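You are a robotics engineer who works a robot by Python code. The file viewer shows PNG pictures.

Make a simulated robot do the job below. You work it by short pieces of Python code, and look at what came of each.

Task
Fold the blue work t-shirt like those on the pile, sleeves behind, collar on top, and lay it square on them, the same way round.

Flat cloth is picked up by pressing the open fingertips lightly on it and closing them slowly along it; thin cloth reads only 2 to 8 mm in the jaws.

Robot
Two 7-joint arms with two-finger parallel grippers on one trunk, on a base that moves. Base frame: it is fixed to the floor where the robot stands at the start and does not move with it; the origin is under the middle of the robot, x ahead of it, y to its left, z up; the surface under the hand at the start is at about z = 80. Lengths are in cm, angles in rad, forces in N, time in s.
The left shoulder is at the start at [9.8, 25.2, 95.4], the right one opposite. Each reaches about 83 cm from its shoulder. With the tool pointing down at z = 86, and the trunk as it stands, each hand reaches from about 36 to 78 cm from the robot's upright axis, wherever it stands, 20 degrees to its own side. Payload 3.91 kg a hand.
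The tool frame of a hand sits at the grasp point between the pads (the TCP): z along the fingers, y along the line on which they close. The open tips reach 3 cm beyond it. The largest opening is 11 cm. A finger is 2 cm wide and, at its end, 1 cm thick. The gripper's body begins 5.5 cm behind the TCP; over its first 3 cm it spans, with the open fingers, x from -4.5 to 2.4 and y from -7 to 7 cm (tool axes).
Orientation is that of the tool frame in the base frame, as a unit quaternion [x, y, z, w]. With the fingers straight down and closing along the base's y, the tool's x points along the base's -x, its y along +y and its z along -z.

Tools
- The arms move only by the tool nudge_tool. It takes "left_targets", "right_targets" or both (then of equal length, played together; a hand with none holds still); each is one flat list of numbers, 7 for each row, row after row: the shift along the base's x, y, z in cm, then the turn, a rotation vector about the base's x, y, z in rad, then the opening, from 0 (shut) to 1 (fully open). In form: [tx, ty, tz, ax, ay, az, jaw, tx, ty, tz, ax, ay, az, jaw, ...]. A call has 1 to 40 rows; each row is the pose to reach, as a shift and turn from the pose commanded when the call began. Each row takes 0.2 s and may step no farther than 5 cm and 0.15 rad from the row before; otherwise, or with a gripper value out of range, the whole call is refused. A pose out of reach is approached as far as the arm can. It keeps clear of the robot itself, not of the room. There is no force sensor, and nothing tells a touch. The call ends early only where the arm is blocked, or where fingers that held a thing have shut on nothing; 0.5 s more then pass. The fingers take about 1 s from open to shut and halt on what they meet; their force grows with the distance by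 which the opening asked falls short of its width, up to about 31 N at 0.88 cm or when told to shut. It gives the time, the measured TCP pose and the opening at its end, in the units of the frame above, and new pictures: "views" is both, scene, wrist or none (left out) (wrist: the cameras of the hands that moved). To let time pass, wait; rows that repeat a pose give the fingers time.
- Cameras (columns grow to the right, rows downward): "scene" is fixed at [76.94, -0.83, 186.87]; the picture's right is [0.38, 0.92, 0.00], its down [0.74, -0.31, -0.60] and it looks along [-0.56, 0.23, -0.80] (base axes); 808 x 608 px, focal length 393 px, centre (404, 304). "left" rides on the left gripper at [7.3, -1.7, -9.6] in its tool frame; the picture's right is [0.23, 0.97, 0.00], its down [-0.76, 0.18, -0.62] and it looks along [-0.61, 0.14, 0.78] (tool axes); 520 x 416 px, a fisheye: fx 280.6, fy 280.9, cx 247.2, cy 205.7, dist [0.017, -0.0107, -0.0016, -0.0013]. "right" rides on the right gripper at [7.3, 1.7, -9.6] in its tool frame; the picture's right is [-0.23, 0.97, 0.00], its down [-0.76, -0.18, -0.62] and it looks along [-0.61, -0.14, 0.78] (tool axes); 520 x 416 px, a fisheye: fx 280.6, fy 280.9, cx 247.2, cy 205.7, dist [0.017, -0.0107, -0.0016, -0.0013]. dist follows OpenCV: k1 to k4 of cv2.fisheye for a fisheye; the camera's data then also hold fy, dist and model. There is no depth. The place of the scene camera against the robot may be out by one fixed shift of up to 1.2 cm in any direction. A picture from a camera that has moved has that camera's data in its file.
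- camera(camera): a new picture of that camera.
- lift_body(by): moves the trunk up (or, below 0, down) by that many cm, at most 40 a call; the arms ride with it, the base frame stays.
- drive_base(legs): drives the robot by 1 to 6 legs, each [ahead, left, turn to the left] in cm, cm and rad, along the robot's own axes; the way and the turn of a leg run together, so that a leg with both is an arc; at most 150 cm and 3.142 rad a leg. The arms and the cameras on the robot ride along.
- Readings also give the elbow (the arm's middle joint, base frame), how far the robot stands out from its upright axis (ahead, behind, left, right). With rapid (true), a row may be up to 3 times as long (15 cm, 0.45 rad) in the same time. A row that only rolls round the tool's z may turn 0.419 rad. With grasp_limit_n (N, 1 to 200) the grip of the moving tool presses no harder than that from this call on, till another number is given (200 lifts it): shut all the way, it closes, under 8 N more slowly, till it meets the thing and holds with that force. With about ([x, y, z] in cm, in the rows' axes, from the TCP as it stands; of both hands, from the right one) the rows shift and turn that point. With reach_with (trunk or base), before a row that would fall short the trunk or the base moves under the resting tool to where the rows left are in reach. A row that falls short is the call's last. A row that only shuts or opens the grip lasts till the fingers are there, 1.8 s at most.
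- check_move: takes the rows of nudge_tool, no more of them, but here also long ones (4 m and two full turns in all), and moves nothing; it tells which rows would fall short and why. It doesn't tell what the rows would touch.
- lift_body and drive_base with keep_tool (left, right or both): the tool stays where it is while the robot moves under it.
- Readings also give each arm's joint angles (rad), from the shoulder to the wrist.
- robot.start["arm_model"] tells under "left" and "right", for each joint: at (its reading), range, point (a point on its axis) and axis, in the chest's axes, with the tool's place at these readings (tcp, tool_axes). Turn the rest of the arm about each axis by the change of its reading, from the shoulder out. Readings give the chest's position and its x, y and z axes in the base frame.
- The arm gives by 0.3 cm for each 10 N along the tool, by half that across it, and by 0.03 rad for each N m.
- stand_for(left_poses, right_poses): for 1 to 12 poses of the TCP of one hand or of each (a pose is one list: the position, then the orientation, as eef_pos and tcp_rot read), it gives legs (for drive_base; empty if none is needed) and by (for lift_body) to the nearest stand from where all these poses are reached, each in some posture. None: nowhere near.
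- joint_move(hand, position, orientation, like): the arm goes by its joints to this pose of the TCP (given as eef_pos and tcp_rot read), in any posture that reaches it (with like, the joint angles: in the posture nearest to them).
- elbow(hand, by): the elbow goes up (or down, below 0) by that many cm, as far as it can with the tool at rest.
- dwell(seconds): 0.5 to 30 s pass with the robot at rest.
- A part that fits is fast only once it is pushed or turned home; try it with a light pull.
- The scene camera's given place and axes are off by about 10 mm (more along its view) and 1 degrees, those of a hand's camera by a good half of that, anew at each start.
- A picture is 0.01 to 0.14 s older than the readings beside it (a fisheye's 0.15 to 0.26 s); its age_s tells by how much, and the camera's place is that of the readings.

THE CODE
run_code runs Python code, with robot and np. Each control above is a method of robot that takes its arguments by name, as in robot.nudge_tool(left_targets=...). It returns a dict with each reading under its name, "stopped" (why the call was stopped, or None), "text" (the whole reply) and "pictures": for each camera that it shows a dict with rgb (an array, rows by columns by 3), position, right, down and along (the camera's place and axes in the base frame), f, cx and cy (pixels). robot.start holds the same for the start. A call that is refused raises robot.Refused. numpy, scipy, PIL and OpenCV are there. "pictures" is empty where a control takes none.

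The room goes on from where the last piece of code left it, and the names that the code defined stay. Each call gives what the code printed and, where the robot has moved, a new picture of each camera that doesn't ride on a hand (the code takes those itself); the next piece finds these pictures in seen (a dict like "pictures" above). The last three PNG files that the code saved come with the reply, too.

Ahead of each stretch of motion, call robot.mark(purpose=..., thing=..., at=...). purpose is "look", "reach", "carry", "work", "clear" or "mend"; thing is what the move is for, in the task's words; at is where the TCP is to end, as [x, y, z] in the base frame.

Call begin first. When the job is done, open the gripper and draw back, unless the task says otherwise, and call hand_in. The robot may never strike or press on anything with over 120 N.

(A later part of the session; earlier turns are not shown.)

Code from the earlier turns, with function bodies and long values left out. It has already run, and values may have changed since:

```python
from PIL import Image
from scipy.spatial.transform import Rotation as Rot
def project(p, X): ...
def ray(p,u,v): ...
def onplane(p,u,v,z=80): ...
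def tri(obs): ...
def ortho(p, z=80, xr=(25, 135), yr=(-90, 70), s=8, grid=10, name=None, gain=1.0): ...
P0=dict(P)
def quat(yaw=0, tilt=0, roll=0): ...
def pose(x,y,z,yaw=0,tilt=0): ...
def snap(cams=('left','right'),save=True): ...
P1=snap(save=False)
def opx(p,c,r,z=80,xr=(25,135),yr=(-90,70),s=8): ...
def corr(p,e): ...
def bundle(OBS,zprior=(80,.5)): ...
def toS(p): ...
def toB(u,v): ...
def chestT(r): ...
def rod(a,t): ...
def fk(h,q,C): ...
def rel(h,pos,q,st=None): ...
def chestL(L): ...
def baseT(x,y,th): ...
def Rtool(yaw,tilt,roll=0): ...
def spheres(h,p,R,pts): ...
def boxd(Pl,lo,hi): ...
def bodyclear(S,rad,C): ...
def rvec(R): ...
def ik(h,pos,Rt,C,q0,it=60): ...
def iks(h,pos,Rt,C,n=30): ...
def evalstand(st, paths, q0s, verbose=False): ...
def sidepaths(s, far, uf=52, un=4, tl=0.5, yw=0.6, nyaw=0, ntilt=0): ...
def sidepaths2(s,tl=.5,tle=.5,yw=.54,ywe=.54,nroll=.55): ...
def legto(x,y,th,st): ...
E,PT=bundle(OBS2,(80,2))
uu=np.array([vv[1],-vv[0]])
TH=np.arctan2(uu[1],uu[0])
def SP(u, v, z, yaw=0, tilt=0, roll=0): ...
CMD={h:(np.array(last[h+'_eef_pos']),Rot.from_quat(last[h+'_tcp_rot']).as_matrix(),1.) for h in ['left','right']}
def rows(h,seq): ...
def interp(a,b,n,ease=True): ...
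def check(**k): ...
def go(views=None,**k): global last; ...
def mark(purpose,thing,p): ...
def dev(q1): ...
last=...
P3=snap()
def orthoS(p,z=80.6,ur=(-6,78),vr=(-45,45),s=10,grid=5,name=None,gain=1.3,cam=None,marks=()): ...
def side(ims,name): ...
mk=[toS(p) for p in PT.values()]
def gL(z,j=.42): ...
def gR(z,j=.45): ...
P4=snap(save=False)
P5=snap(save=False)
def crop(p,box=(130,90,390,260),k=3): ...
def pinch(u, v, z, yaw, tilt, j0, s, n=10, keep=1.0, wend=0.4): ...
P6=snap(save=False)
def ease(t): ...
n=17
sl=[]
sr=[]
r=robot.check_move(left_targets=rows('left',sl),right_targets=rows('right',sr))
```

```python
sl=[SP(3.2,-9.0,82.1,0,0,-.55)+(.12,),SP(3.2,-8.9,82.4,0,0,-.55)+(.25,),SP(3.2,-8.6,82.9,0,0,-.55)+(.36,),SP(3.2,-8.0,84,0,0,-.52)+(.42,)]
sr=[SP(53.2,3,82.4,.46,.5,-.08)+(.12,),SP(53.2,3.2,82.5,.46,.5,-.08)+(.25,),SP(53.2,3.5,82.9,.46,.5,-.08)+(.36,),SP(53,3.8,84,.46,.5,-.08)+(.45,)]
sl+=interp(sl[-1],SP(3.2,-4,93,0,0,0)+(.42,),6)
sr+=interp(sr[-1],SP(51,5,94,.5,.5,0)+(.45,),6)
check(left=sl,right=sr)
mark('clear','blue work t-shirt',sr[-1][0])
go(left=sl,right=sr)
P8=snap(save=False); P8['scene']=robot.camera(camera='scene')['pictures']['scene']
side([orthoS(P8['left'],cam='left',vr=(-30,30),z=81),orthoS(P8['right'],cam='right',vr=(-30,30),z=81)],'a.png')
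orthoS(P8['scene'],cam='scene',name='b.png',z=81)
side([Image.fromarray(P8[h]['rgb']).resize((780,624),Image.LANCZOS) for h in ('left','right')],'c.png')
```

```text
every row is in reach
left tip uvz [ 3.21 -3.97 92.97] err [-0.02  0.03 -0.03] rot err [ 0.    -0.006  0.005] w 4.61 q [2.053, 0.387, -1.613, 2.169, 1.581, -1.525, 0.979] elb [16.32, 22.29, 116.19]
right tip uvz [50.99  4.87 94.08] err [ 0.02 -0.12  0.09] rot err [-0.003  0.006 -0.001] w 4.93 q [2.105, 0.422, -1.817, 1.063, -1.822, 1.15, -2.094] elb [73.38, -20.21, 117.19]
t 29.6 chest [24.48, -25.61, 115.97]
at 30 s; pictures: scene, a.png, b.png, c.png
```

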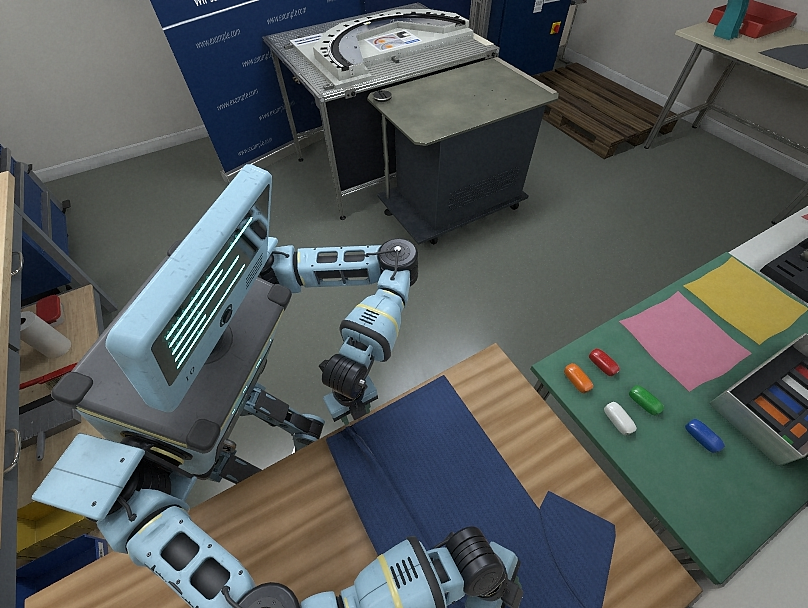

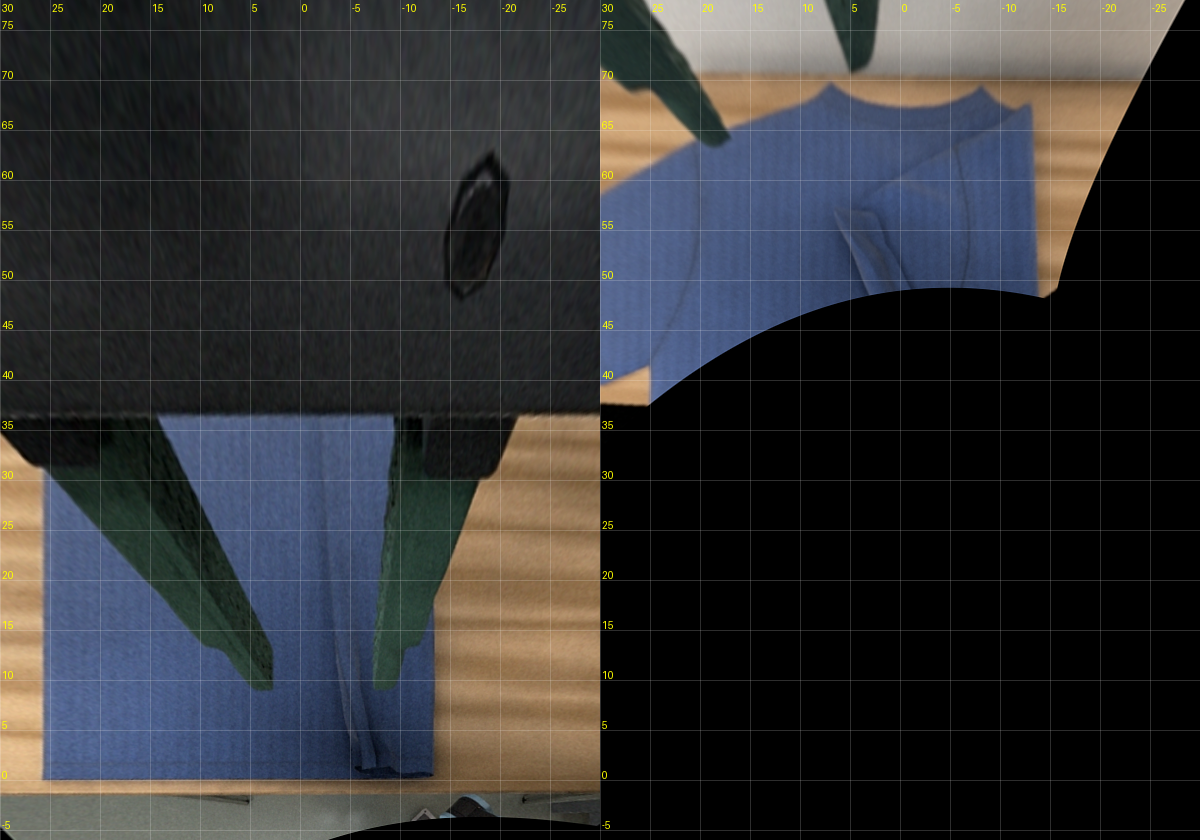

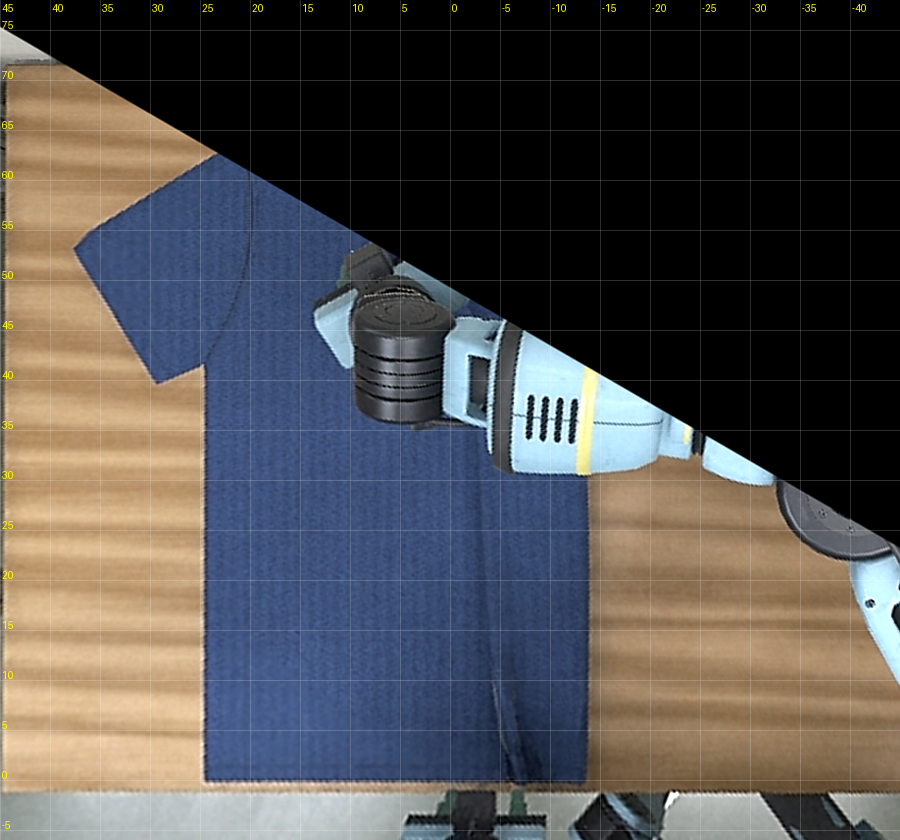

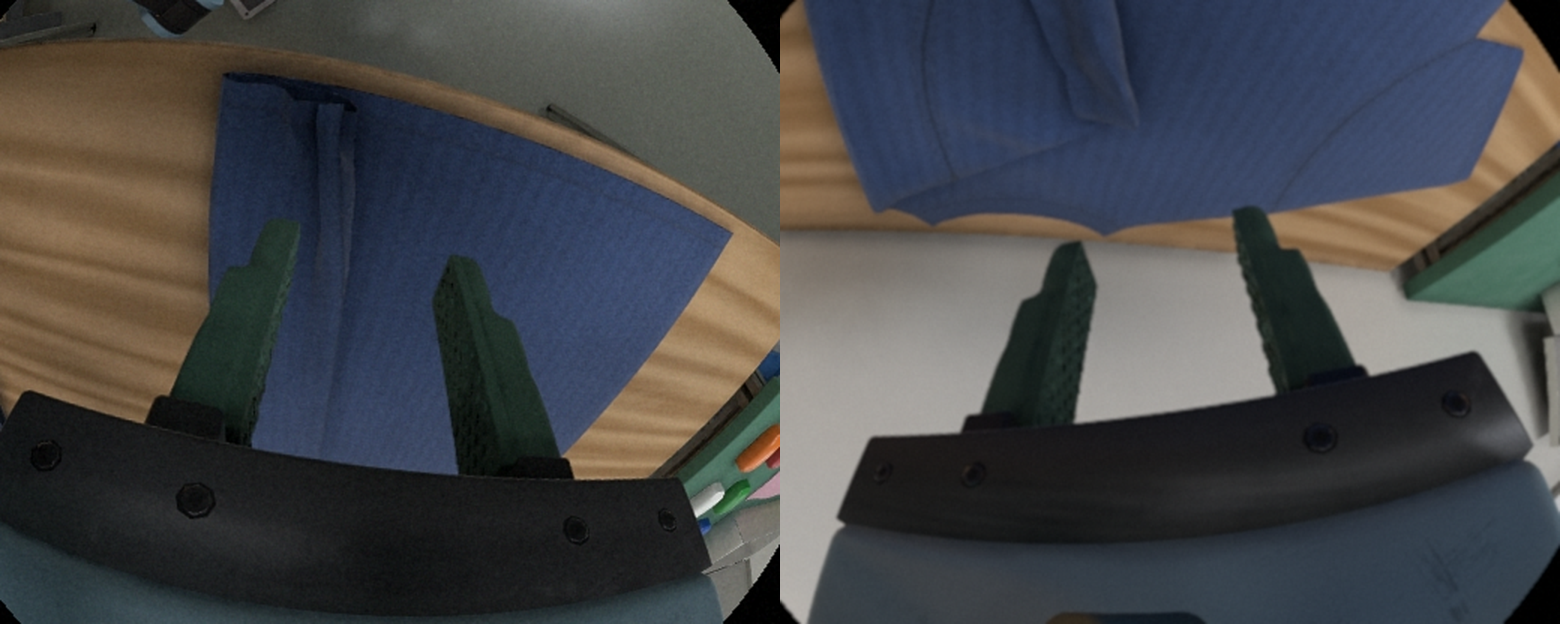

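```python
def lpaths(nroll,tl=.55,un=3.2,nyaw=0):
    fp=[];npth=[]
    for a in np.linspace(0,np.pi,5):
        f=a/np.pi
        fp.append(([51.5,14.2+18.8*np.cos(a),81+13*np.sin(a)+1.4*f],Rtool(.54-1.0*f,tl,.3*f)))
        npth.append(([un,14.4+7.8*np.cos(a),80.5+6*np.sin(a)+1.4*f],Rtool(nyaw*f,0,nroll*f)))
    return {'right':fp,'left':npth}
QL={'left':[1.8,0,-1.8,2.05,1.25,-1.5,1.3],'right':[1.9,.5,-1.9,1.2,-2,1.1,-2]}
for nroll in (0.1,.25,.4):
    best=[]
    for th in [.75,.85,.95,1.05]:
        umax=-(1.3+3.5+17*np.sin(th))
        for du in [0,2]:
            for v in np.arange(-14,0,2):
                o=evalstand((umax-du,v,th,20),lpaths(nroll),QL)
                sc=min(o['body']/5,o['lim']/.25,(64-o['ext'])/3,o['arms']/5)-o['err']
                best.append((round(float(sc),2),round(float(umax-du),1),float(v),th,{k:round(float(x),2) for k,x in o.items()}))
    best.sort(key=lambda a:-a[0]); print(nroll,*best[:4],sep='\n  ')
print(toS(last['robot x, y, heading']))
```

```text
0.1
  (0.76, -16.4, -6.0, 0.75, {'err': 0.01, 'body': 4.1, 'lim': 0.26, 'ext': 61.7, 'arms': 22.61})
  (0.73, -17.6, -8.0, 0.85, {'err': 0.02, 'body': 3.75, 'lim': 0.31, 'ext': 61.43, 'arms': 22.82})
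  (0.63, -18.4, -4.0, 0.75, {'err': 0.02, 'body': 3.23, 'lim': 0.26, 'ext': 61.39, 'arms': 22.17})
  (0.63, -18.6, -10.0, 0.95, {'err': 0.02, 'body': 3.25, 'lim': 0.27, 'ext': 61.14, 'arms': 23.02})
0.25
  (0.48, -16.4, -6.0, 0.75, {'err': 0.02, 'body': 2.46, 'lim': 0.22, 'ext': 61.7, 'arms': 22.61})
  (0.47, -17.6, -8.0, 0.85, {'err': 0.02, 'body': 2.42, 'lim': 0.2, 'ext': 61.43, 'arms': 22.82})
  (0.42, -19.6, -8.0, 0.85, {'err': 0.02, 'body': 2.17, 'lim': 0.18, 'ext': 62.64, 'arms': 20.93})
  (0.42, -18.6, -12.0, 0.95, {'err': 0.02, 'body': 2.56, 'lim': 0.22, 'ext': 62.69, 'arms': 21.79})
0.4
  (0.32, -17.6, -10.0, 0.85, {'err': 0.02, 'body': 1.77, 'lim': 0.15, 'ext': 62.98, 'arms': 21.35})
  (0.26, -18.4, -6.0, 0.75, {'err': 0.01, 'body': 1.35, 'lim': 0.1, 'ext': 62.89, 'arms': 20.51})
  (0.25, -18.6, -12.0, 0.95, {'err': 0.02, 'body': 1.36, 'lim': 0.12, 'ext': 62.69, 'arms': 21.79})
  (0.23, -16.4, -8.0, 0.75, {'err': 0.02, 'body': 2.08, 'lim': 0.17, 'ext': 63.25, 'arms': 20.84})
[-17.85928691 -31.53496874]
at 30 s; pictures: none, as the robot has not moved
```

```python
def drive(u,v,th,**k):
    global last
    bx,by=toB(u,v); leg=legto(bx,by,TH+th,last); print('leg',leg)
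    old={h:(np.array(last[h+'_eef_pos']),Rot.from_quat(last[h+'_tcp_rot']).as_matrix()) for h in CMD}
    B0=baseT(*last['robot x, y, heading'])
    r=robot.drive_base(legs=[leg],**k); last=r
    if r['stopped']: print('STOPPED',r['stopped']); print(r['text'])
    for h in CMD:
        R=Rot.from_quat(r[h+'_tcp_rot']).as_matrix(); p=np.array(r[h+'_eef_pos'])
        CMD[h]=(p,R,CMD[h][2]); tip=p+3*R[:,2]; print(h,'tip uvz',np.round(np.r_[toS(tip),tip[2]],2),'w',r[h+'_gripper_width'])
    print('base uv',toS(r['robot x, y, heading']),r['robot x, y, heading'][2]-TH,'t',r['t'])
    return r
mark('reach','left sleeve and hem corner of the blue work t-shirt',SP(51.5,29.5,94,.5,.5)[0])
drive(-17.2,-6.8,.8)
P9=snap(save=False); P9['scene']=last['pictures']['scene']
side([orthoS(P9['left'],cam='left',ur=(-5,35),vr=(-15,35),s=14,z=80.5,marks=mk),orthoS(P9['right'],cam='right',ur=(35,75),vr=(-5,45),s=14,z=80.5,marks=mk)],'a.png')
orthoS(P9['scene'],cam='scene',name='b.png',z=81)
side([Image.fromarray(P9[h]['rgb']).resize((780,624),Image.LANCZOS) for h in ('left','right')],'c.png')
```

```text
leg [18.22112290671658, 16.740497418575554, -0.0021503271107690125]
left tip uvz [ 3.63 21.11 92.99] w 4.61
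right tip uvz [51.46 29.71 94.01] w 4.93
base uv [-17.31238644  -6.53259086] 0.8001503271107688 t 32.1
at 32 s; pictures: scene, a.png, b.png, c.png
```

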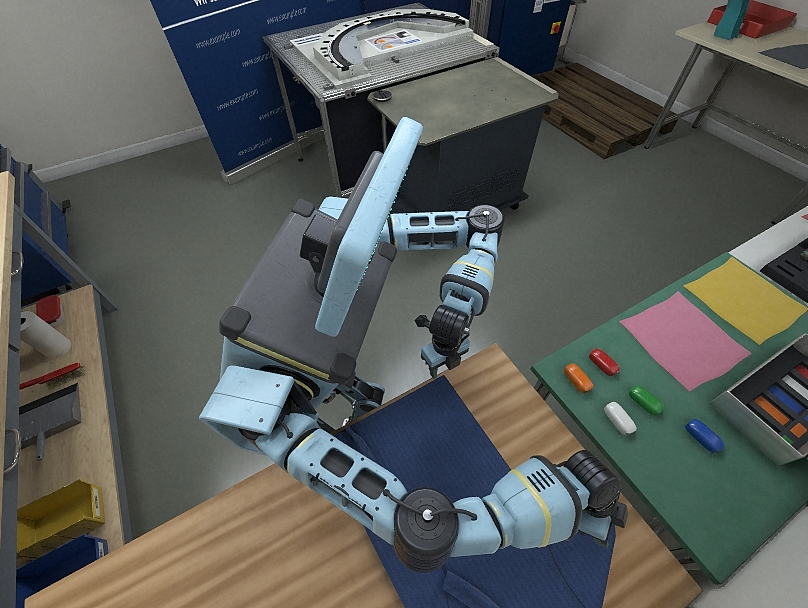

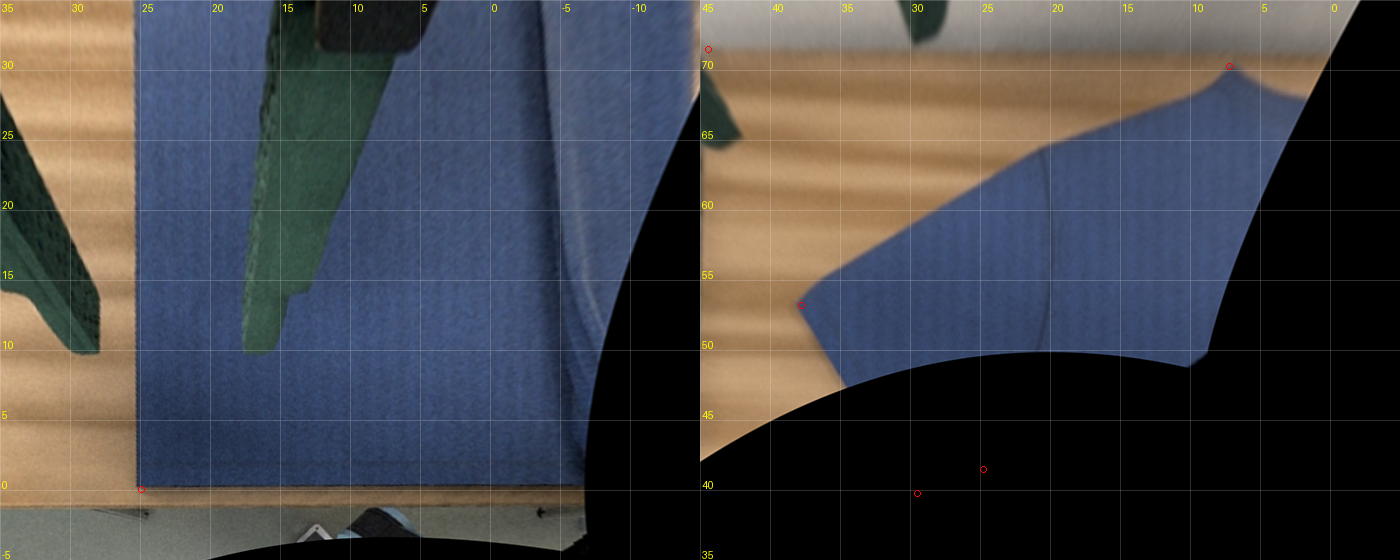

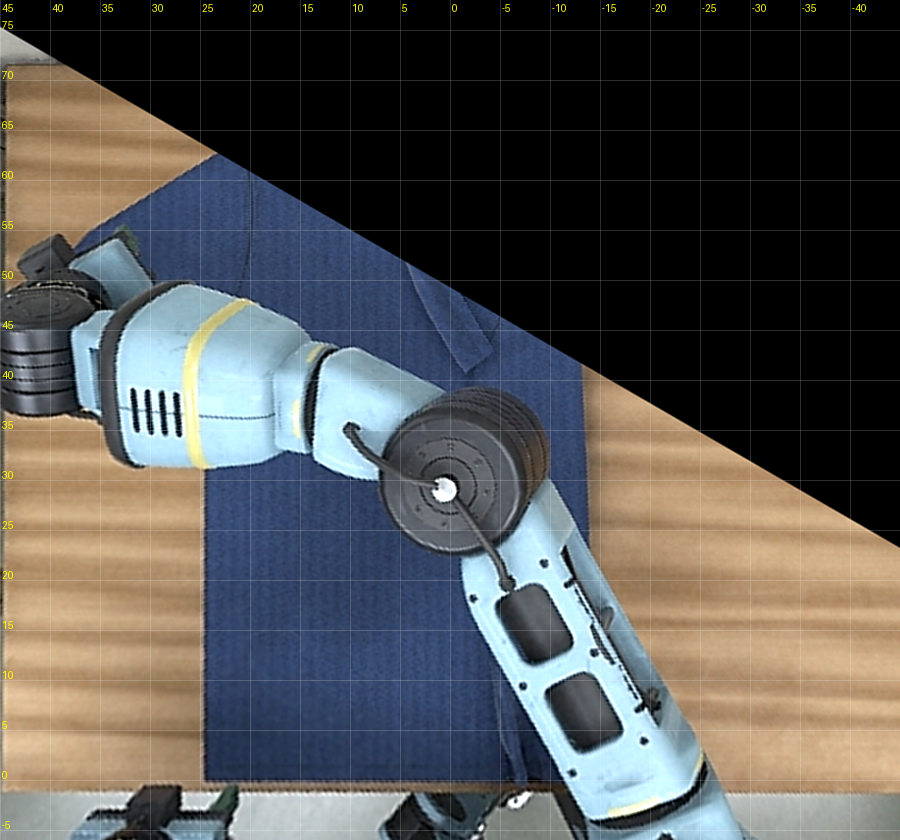

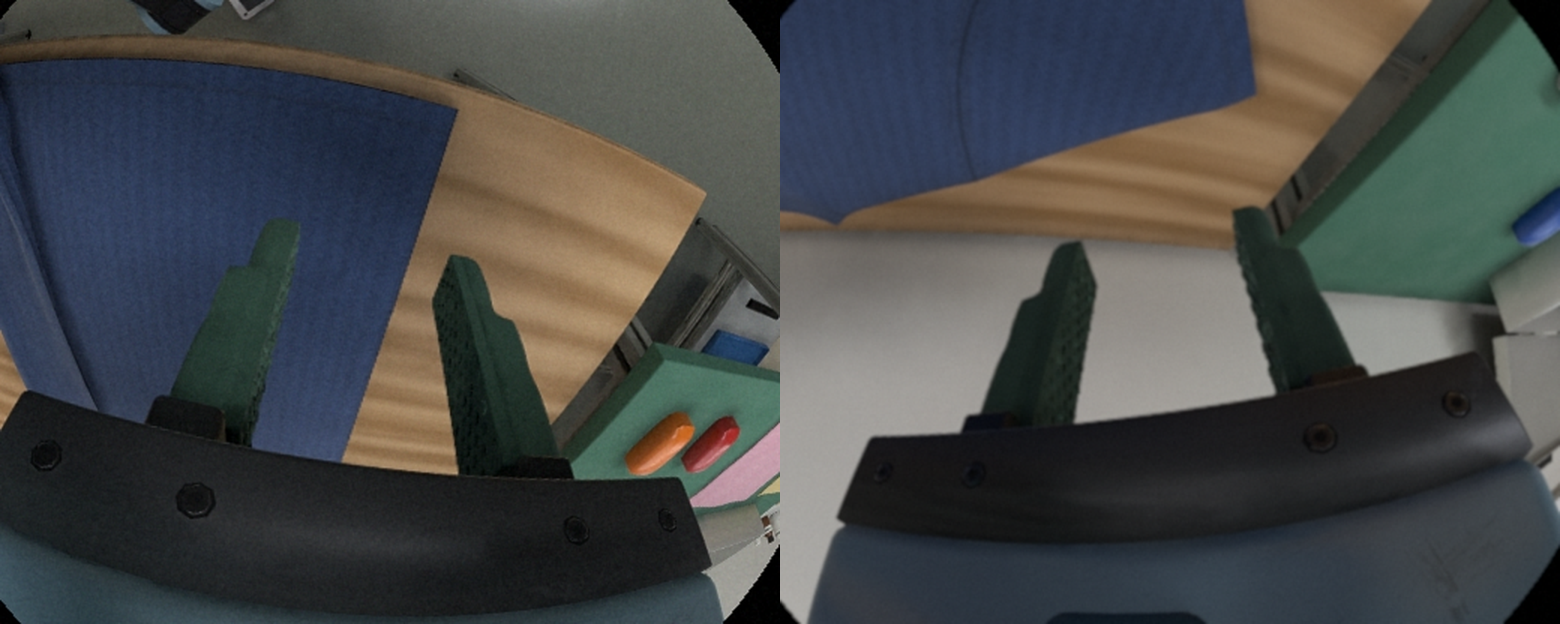

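```python
gl=lambda z,j=.3: SP(3.2,22.6,z,0,0)+(j,)
gr=lambda z,j=.3: SP(51.4,33.7,z,.52,.5)+(j,)
sl=interp(CMD['left'],gl(81.3),6)+[gl(80.6),gl(80.2)]
sr=interp(CMD['right'],gr(81.8),6)+[gr(81.1),gr(80.68)]
def sidefoldL(vl0,vr0,ur,nroll=.25,n=17,vf=13.4):
    sl=[];sr=[]
    for i in range(1,n+1):
        f=ease(i/n); a=np.pi*f
        v0=vl0; fr=v0-.1-vf; v1=vf-fr+.9
        sl.append(SP(3.2,(v0+v1)/2+(v0-v1)/2*np.cos(a),80.5+1.3*f+.72*fr*np.sin(a),0,0,nroll*f)+(0,))
        v0=vr0; fr=v0-.2-vf; v1=vf-fr+.9
        sr.append(SP(ur,(v0+v1)/2+(v0-v1)/2*np.cos(a),81+1.5*f+.72*fr*np.sin(a),.52-.95*f,.5-.1*f,.55*f)+(0,))
    return sl,sr
a,b=sidefoldL(21.15,32.45,52.1)
check(left=sl+a,right=sr+b)
if 'every row' in robot.check_move(left_targets=rows('left',sl+a),right_targets=rows('right',sr+b))['text']:
    mark('reach','left sleeve and hem corner of the blue work t-shirt',sr[-1][0])
    go(left=sl,right=sr)
    P10=snap(save=False); side([crop(P10['left']),crop(P10['right'])],'a.png')
```

```text
every row is in reach
left tip uvz [ 3.22 22.52 80.48] err [ 0.02 -0.07  0.28] rot err [-0.004 -0.002 -0.001] w 3.17 q [1.847, 0.407, -1.815, 2.087, 1.281, -1.379, 0.925] elb [12.51, 47.21, 109.13]
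right tip uvz [51.37 33.71 80.93] err [-0.02 -0.    0.25] rot err [0.003 0.002 0.001] w 3.2 q [1.845, 0.175, -1.817, 0.607, -1.84, 0.922, -2.239] elb [64.6, 10.31, 108.68]
t 34.2 chest [21.45, -0.63, 115.93]
at 34 s; pictures: scene, a.png
```

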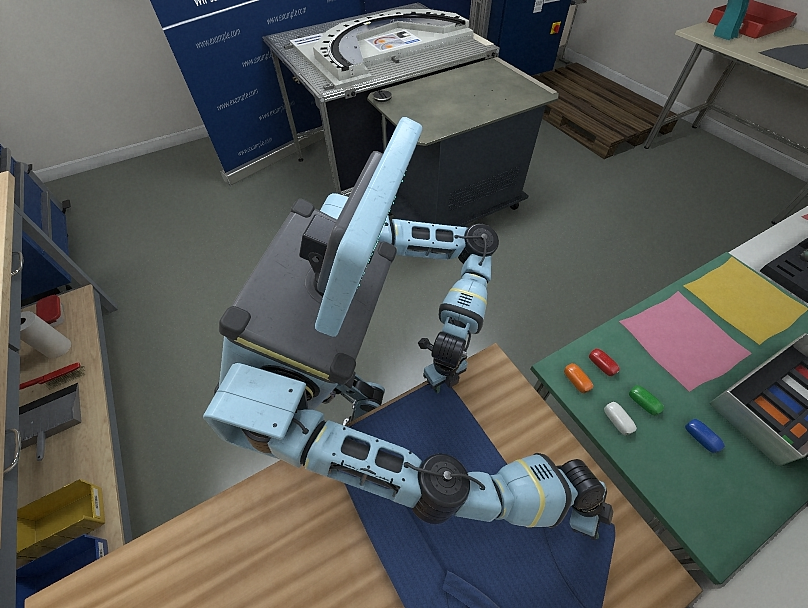

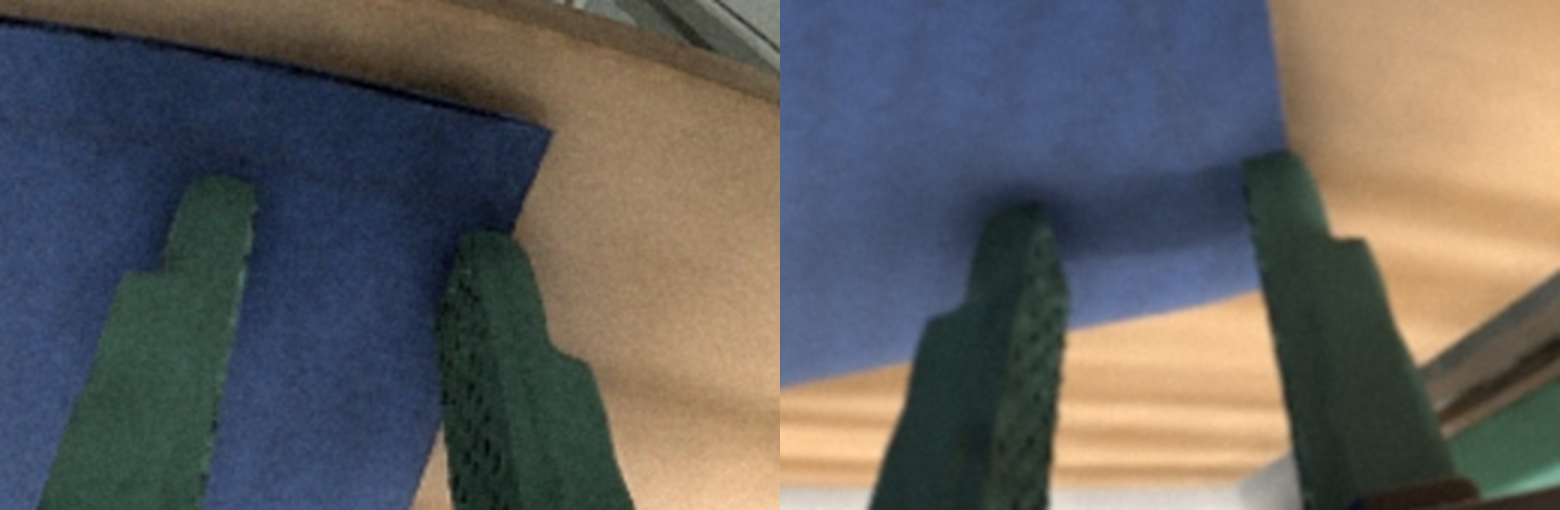

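```python
sl=pinch(3.2,22.6,80.22,0,0,.29,-1,n=8); sr=pinch(51.4,33.7,80.68,.52,.5,.29,-1,n=8)
go(left=sl,right=sr)
P11=snap(save=False); side([crop(P11['left'],(80,30,440,290),2),crop(P11['right'],(80,30,440,290),2)],'a.png')
```

```text
left tip uvz [ 3.25 21.2  80.5 ] err [ 0.04 -0.02  0.28] rot err [ 0.006 -0.004 -0.005] w 0.4 q [1.84, 0.374, -1.813, 2.098, 1.267, -1.396, 0.969] elb [13.6, 46.78, 108.81]
right tip uvz [52.12 32.52 80.94] err [0.   0.04 0.26] rot err [ 0.    -0.005 -0.004] w 0.47 q [1.855, 0.223, -1.831, 0.675, -1.857, 0.923, -2.208] elb [65.91, 9.21, 109.0]
t 41.3 chest [21.46, -0.61, 115.92]
at 41 s; pictures: scene, a.png
```

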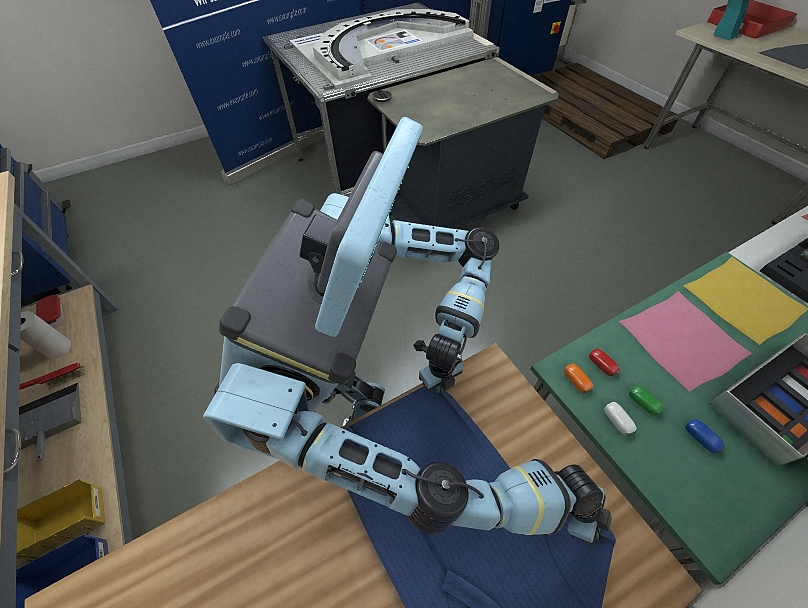

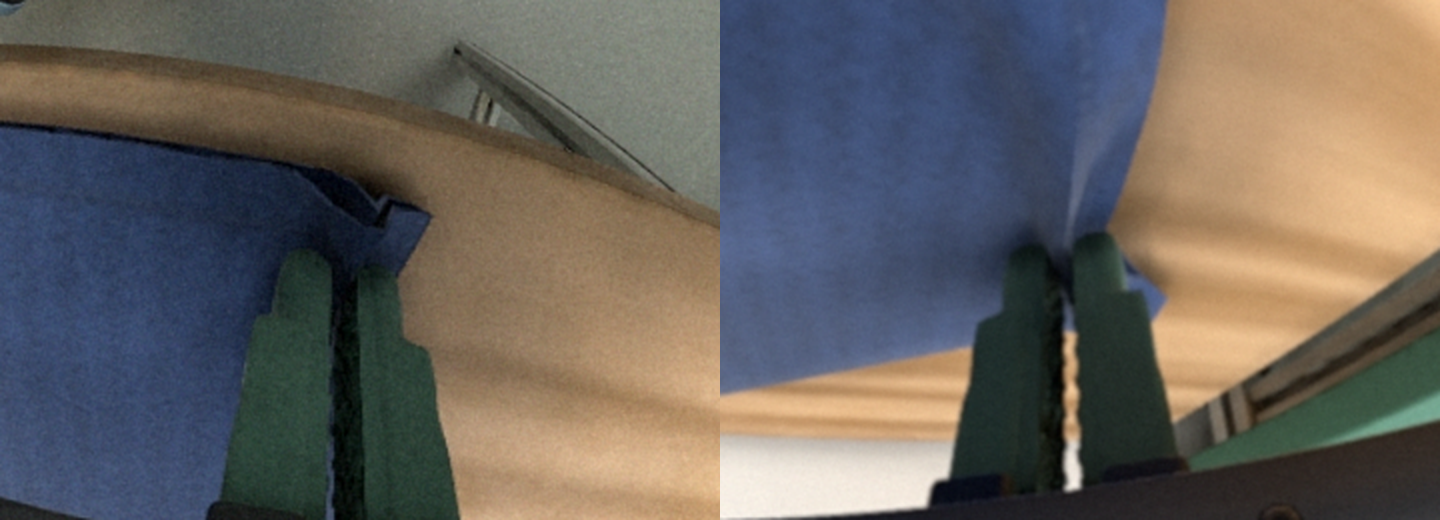

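```python
sl,sr=sidefoldL(21.2,32.5,52.1,nroll=.3)
t=robot.check_move(left_targets=rows('left',sl),right_targets=rows('right',sr))['text']; print(t)
if 'every row' not in t:
    sl,sr=sidefoldL(21.2,32.5,52.1,nroll=.22)
    t=robot.check_move(left_targets=rows('left',sl),right_targets=rows('right',sr))['text']; print(t)
if 'every row' in t:
    mark('work','left side of the blue work t-shirt',sr[-1][0])
    go(left=sl,right=sr)
    P12=snap(save=False); P12['scene']=robot.camera(camera='scene')['pictures']['scene']
    orthoS(P12['scene'],cam='scene',name='b.png',z=81)
    side([Image.fromarray(P12[h]['rgb']).resize((780,624),Image.LANCZOS) for h in ('left','right')],'c.png')
```

```text
every row is in reach
left tip uvz [ 3.21  6.62 81.86] err [0.01 0.04 0.06] rot err [-0.006 -0.     0.003] w 0.4 q [1.855, -0.243, -1.888, 2.005, 1.29, -1.679, 1.501] elb [29.5, 34.41, 109.29]
right tip uvz [52.07 -4.59 82.53] err [-0.03 -0.01  0.02] rot err [ 0.002 -0.001  0.002] w 0.29 q [1.866, 1.442, -1.911, 2.018, -2.546, 0.871, -0.759] elb [73.1, -28.2, 113.21]
t 45.1 chest [21.5, -0.58, 116.06]
at 45 s; pictures: scene, b.png, c.png
```

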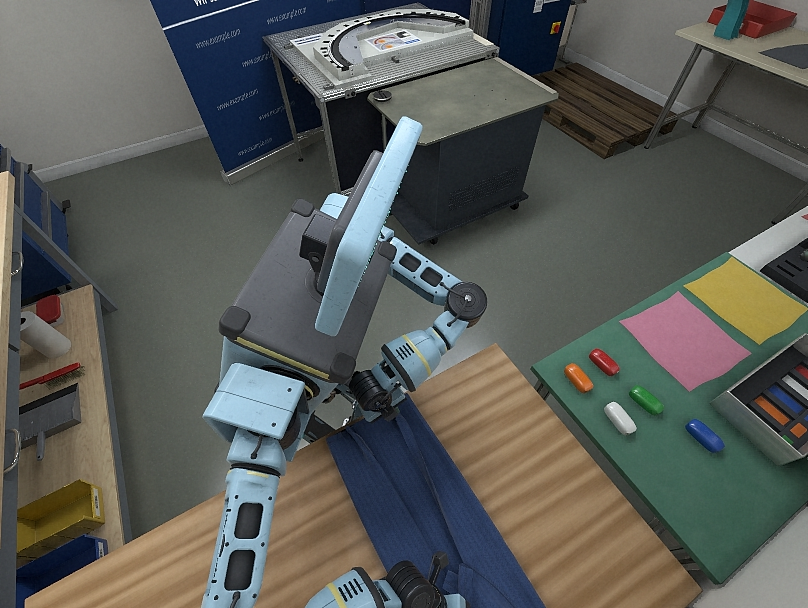

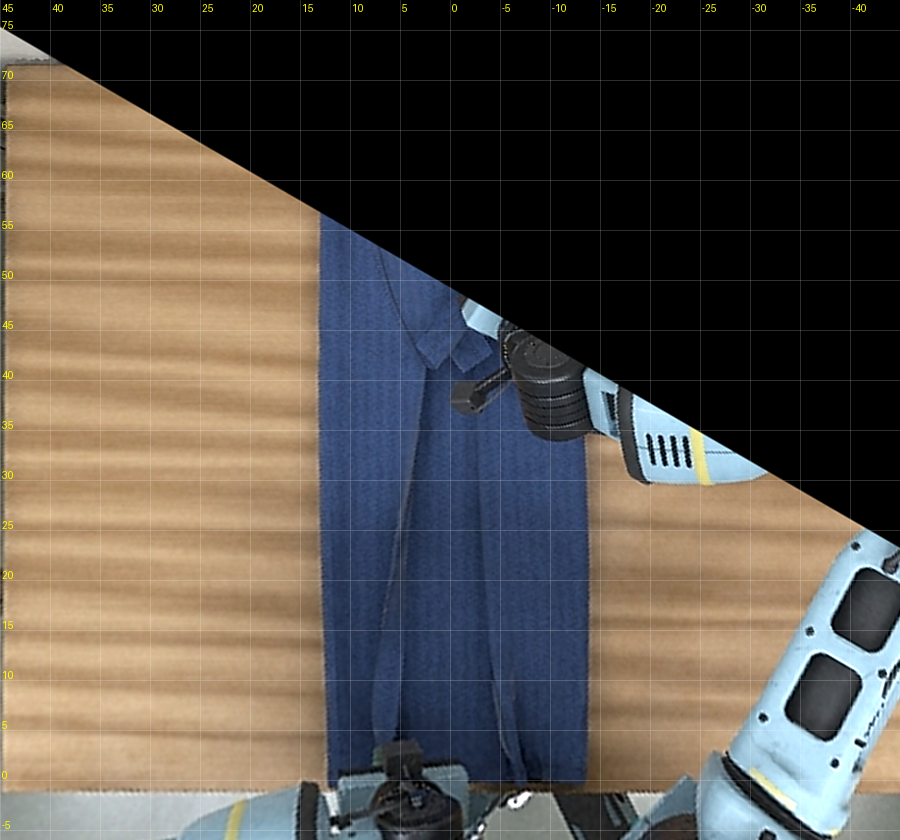

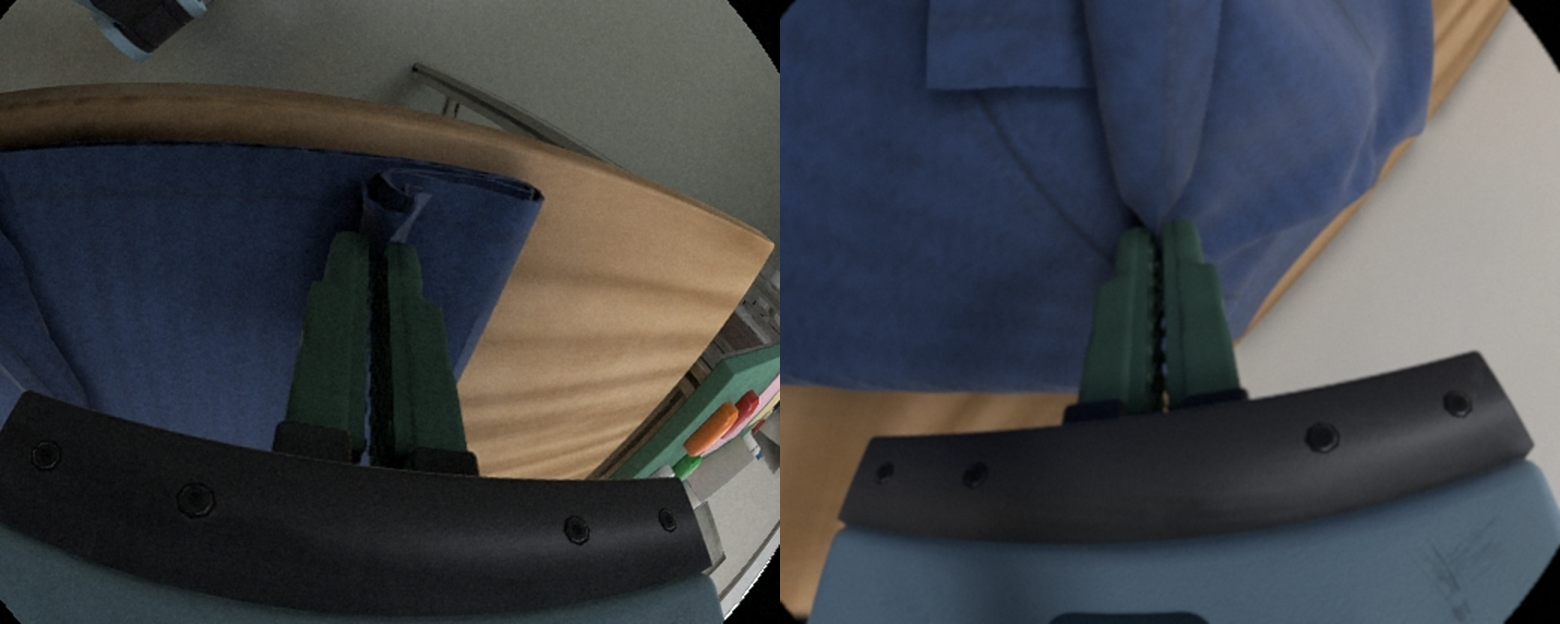

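```python
relL=[SP(3.2,6.6,81.9,0,0,.3)+(.1,),SP(3.2,6.4,82.2,0,0,.3)+(.2,),SP(3.2,6.0,82.8,0,0,.3)+(.3,),SP(3.4,5.2,84.2,0,0,.25)+(.38,)]
for tl,yw in [(0,0),(-.25,0),(-.4,0),(0,.3),(-.25,.3)]:
    s=relL+interp(relL[-1],SP(5.5,.3,84.5,yw,tl)+(.55,),3)+[SP(5.5,.3,80.3,yw,tl)+(.55,),SP(1,.3,80.3,yw,tl)+(.55,),SP(1,.3,88,yw,tl)+(.55,)]
    print(tl,yw,end=' '); check(left=s)
# right wall, bench
p=corr(P3['right'],E['right']); d=ray(p,72,270); o=p['position']
t=(72-toS(o)[0])/(d[:2]@uu); print('room corner',toS(o+t*d),(o+t*d)[2])
p=corr(P1['right'],E['right']); ps=corr(P1['scene'] if 'scene' in P1 else P0['scene'],E['scene'])
for z in (80,90,100,110,120): print(z,'bench corner',toS(onplane(p,38,178,z)),toS(onplane(p,0,120,z)),'scene edge',toS(onplane(ps,12,176,z)),toS(onplane(ps,3,520,z)))
def arm_eval(h,st,seq,q0):
    C=baseT(*st[:3])@chestL(st[3]); q=q0; out=[]
    for tip,R in seq:
        pos=np.array(tip)-3*R[:,2]; q,e=ik(h,pos,R,C,q,80); p,RR,pts,_=fk(h,q,C); S,rad=spheres(h,p,RR,pts)
        print(h,np.round(tip),np.round(q,2),'e',round(e,1),'body',round(bodyclear(S,rad,C).min(),1),'ext',round(np.linalg.norm(pts[5]-pts[1]),1),'elb',np.round(pts[3]))
    return q
for h,s,q0 in [('left',1,[1.7,.4,-1.7,1.,.9,-1.2,1.3]),('right',-1,[1.7,.4,-1.7,1.,-2.2,1.2,-1.8])]:
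    q=arm_eval(h,(-11,0,0,20),[([62,s*12,80.8],Rtool(0,.4)),([53,s*12,95],Rtool(0,.7)),([44,s*12,107],Rtool(0,1.))],q0)
    q=arm_eval(h,(-46,0,0,20),[([9,s*12,104],Rtool(0,1.)),([3,s*12,92],Rtool(0,1.3)),([-3,s*12,82.5],Rtool(0,1.57))],q)
    for sg in (1,-1):
        arm_eval(h,(-46,0,0,20),[([-8,s*12,81],Rtool(0,1.57,sg*.8)),([-2,s*10.5,80],Rtool(0,1.57,sg*1.57))],q)
```

```text
0 0 left hand would fall short: row 10 (row 10: the arm would meet the robot's body; short by 4.2 cm and 0.0 rad; the last pose is in reach with the trunk moved by 5.0 cm; with reach_with the robot looks for a place from which the rows are in reach)
-0.25 0 every row is in reach
-0.4 0 every row is in reach
0 0.3 left hand would fall short: row 10 (row 10: the arm would meet the robot's body; short by 6.0 cm and 0.0 rad; the last pose is in reach with the trunk moved by 10.0 cm; with reach_with the robot looks for a place from which the rows are in reach)
-0.25 0.3 left hand would fall short: row 10 (row 10: the arm would meet the robot's body; short by 0.4 cm and 0.0 rad; the last pose is in reach with the trunk moved by 5.0 cm; with reach_with the robot looks for a place from which the rows are in reach)
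room corner [  72.         -160.91910282] 71.05496342143512
80 bench corner [  7.71671555 -93.38215375] [-14.96528877 -93.0497163 ] scene edge [-187.30174417  -91.45872787] [-22.45702083 -89.97594042]
90 bench corner [  5.73363498 -81.02284995] [-13.21964547 -80.74506233] scene edge [-166.04498027  -83.99639161] [-16.52785598 -82.65147676]
100 bench corner [  3.75055441 -68.66354616] [-11.47400217 -68.44040835] scene edge [-144.78821638  -76.53405534] [-10.59869112 -75.32701311]
110 bench corner [  1.76747384 -56.30424236] [ -9.72835888 -56.13575438] scene edge [-123.53145249  -69.07171908] [ -4.66952627 -68.00254945]
120 bench corner [ -0.21560673 -43.94493857] [ -7.98271558 -43.8311004 ] scene edge [-102.2746886   -61.60938282] [  1.25963859 -60.6780858 ]
left [62. 12. 81.] [ 1.78  0.16 -1.58  0.78  1.17 -1.06  0.73] e 0.0 body 6.9 ext 61.5 elb [ 27.  28. 107.]
left [53 12 95] [ 1.99  0.54 -1.63  1.74  0.85 -1.29  1.33] e 0.0 body 11.1 ext 45.8 elb [ 25.  40. 114.]
left [ 44  12 107] [ 2.15  0.64 -1.58  2.24  0.7  -1.58  1.59] e 0.0 body 12.2 ext 33.4 elb [ 23.  43. 119.]
left [  9  12 104] [ 2.1   0.64 -1.63  2.25  0.62 -1.57  1.63] e 0.0 body 12.3 ext 33.2 elb [-12.  43. 117.]
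left [ 3 12 92] [ 1.79  0.56 -2.03  2.34 -0.2  -1.8   1.92] e 0.0 body 11.8 ext 30.7 elb [-11.  41. 107.]
left [-3. 12. 82.] [ 1.48  0.42 -2.27  2.06 -0.75 -2.01  2.04] e 0.0 body 10.4 ext 38.2 elb [-14.  37.  97.]
left [-8 12 81] [ 1.27  0.47 -2.19  2.07 -0.97 -2.01  1.11] e 0.0 body 9.1 ext 37.9 elb [-19.  38.  93.]
left [-2. 10. 80.] [ 1.43  0.37 -2.25  1.94 -0.73 -1.96  0.51] e 0.0 body 9.7 ext 41.2 elb [-14.  35.  96.]
left [-8 12 81] [ 1.26  0.48 -2.18  2.07 -0.98 -2.    2.7 ] e 0.0 body 9.1 ext 37.9 elb [-19.  38.  93.]
left [-2. 10. 80.] [ 0.21  0.29 -0.77  1.94 -1.52 -0.81  3.  ] e 2.6 body 4.7 ext 41.2 elb [-45.  33.  83.]
right [ 62. -12.  81.] [ 1.79  0.16 -1.59  0.78 -1.96  1.06 -2.41] e 0.0 body 6.9 ext 61.5 elb [ 28. -27. 108.]
right [ 53 -12  95] [ 2.    0.53 -1.65  1.74 -2.28  1.28 -1.8 ] e 0.0 body 11.1 ext 45.8 elb [ 25. -40. 114.]
right [ 44 -12 107] [ 2.17  0.64 -1.6   2.24 -2.44  1.57 -1.54] e 0.0 body 12.2 ext 33.4 elb [ 23. -43. 119.]
right [  9 -12 104] [ 2.12  0.64 -1.65  2.25 -2.52  1.56 -1.5 ] e 0.0 body 12.3 ext 33.2 elb [-12. -43. 118.]
right [  3 -12  92] [ 2.34  0.07 -2.57  2.34 -2.86  1.78 -0.45] e 0.7 body 4.5 ext 30.7 elb [ -8. -26. 123.]
right [ -3. -12.  82.] [ 1.91 -0.23 -2.57  2.11 -2.86  2.01 -0.18] e 12.3 body 2.4 ext 36.7 elb [ -8. -16. 109.]
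right [ -8 -12  81] [ 1.79 -0.32 -2.57  2.17 -2.86  2.01  0.68] e 17.5 body 1.8 ext 35.3 elb [-10. -13. 106.]
right [ -2. -10.  80.] [ 1.85 -0.23 -2.57  1.98 -2.86  2.01  1.34] e 10.6 body 2.7 ext 40.1 elb [ -9. -16. 107.]
right [ -8 -12  81] [ 1.85 -0.4  -2.57  2.16 -2.65  2.01 -0.73] e 16.9 body 0.8 ext 35.6 elb [-11. -11. 108.]
right [ -2. -10.  80.] [ 1.85 -0.23 -2.57  1.98 -2.86  2.01 -1.8 ] e 10.5 body 2.7 ext 40.1 elb [ -9. -16. 107.]
at 45 s; pictures: scene
```

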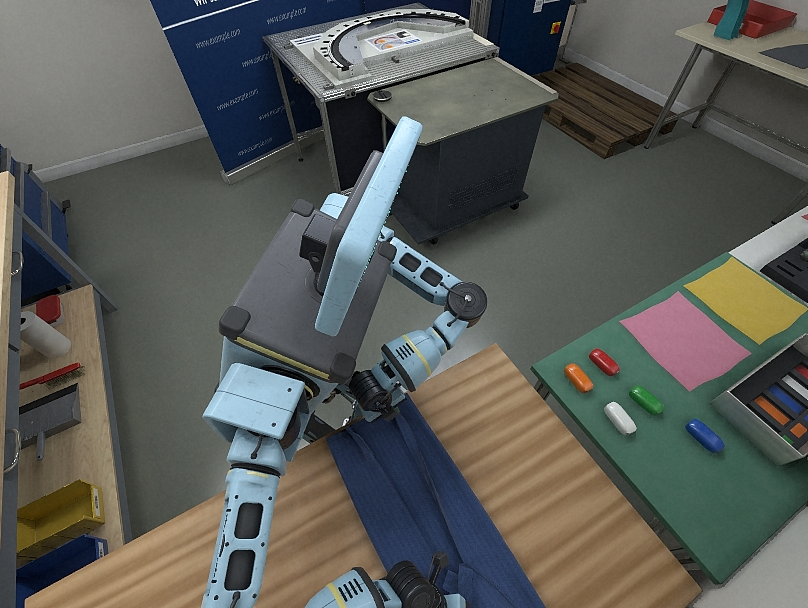

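```python
hp=lambda u,z: SP(u,-.4,z,0,-.33)+(.46,)
sl=relL+interp(relL[-1],hp(3.1,83.2),3)+[hp(3.1,81.5),hp(3.1,80.8),hp(3.1,80.5)]
rr=lambda v,z,j,u=52.1: SP(u,v,z,-.43,.4,.55)+(j,)
sr=[rr(-4.6,82.6,.1),rr(-4.8,82.9,.2),rr(-5.3,83.6,.3),rr(-6.2,85,.38)]
sr+=interp(sr[-1],SP(45,-3,102,0,.3,0.1)+(.38,),6)
t=robot.check_move(left_targets=rows('left',sl+[hp(-1.7,80.5),hp(0,86),SP(12,10,98,.4,0)+(.4,)]),right_targets=rows('right',sr+[sr[-1]]*3))['text']; print(t)
if 'every row' in t:
    mark('reach','hem of the blue work t-shirt',sl[-1][0])
    go(left=sl,right=sr)
    P13=snap(save=False); P13['scene']=robot.camera(camera='scene')['pictures']['scene']
    side([orthoS(P13['scene'],cam='scene',z=81,vr=(-30,30)),orthoS(P13['right'],cam='right',z=81,vr=(-30,30))],'b.png')
    side([Image.fromarray(P13[h]['rgb']).resize((780,624),Image.LANCZOS) for h in ('left','right')],'c.png')
```

```text
every row is in reach
Traceback (most recent call last):
  File "code28", line 10, in <module>
    go(left=sl,right=sr)
    ~~^^^^^^^^^^^^^^^^^^
  File "code13", line 6, in go
    r=robot.nudge_tool(**args); last=r
Refused: row 6 steps farther than a row can; nothing moved
at 45 s; pictures: scene
```

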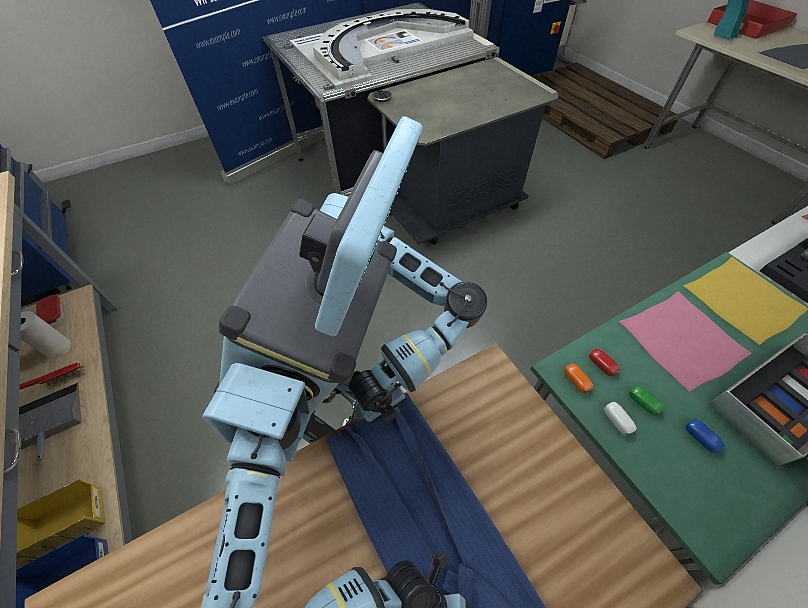

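```python
def maxstep(h,seq):
    s=[CMD[h]]+list(seq)
    return round(max(np.linalg.norm(a[0]-b[0]) for a,b in zip(s,s[1:])),2),round(max(np.linalg.norm(rvec(a[1]@b[1].T)) for a,b in zip(s,s[1:])),3)
sl=relL+interp(relL[-1],hp(3.1,83.2),4,ease=False)+[hp(3.1,81.5),hp(3.1,80.8),hp(3.1,80.5)]
sr=sr[:4]+interp(sr[3],SP(45,-3,102,0,.3,0.1)+(.38,),7)
print(maxstep('left',sl),maxstep('right',sr))
go(left=sl,right=sr)
P13=snap(save=False); P13['scene']=robot.camera(camera='scene')['pictures']['scene']
side([orthoS(P13['scene'],cam='scene',z=81,vr=(-30,30)),orthoS(P13['right'],cam='right',z=81,vr=(-30,30))],'b.png')
def pair(Pn,name='c.png',gain=1.3): side([Image.fromarray(np.clip(Pn[h]['rgb']*gain,0,255).astype(np.uint8)).resize((780,624),Image.LANCZOS) for h in ('left','right')],name)
pair(P13)
```

```text
(np.float64(1.7), np.float64(0.103)) (np.float64(3.47), np.float64(0.119))
left tip uvz [ 3.1  -0.44 80.75] err [ 0.01 -0.05  0.25] rot err [0.004 0.003 0.002] w 5.0 q [1.688, -0.291, -1.787, 1.714, 1.559, -1.614, 1.248] elb [29.69, 31.99, 104.59]
right tip uvz [ 44.92  -3.04 102.08] err [-0.08 -0.05  0.08] rot err [ 0.001 -0.003  0.006] w 4.18 q [2.309, 1.363, -1.648, 2.089, -1.71, 1.611, -1.623] elb [74.1, -25.72, 117.81]
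t 48.0 chest [21.47, -0.58, 116.03]
at 48 s; pictures: scene, b.png, c.png
```

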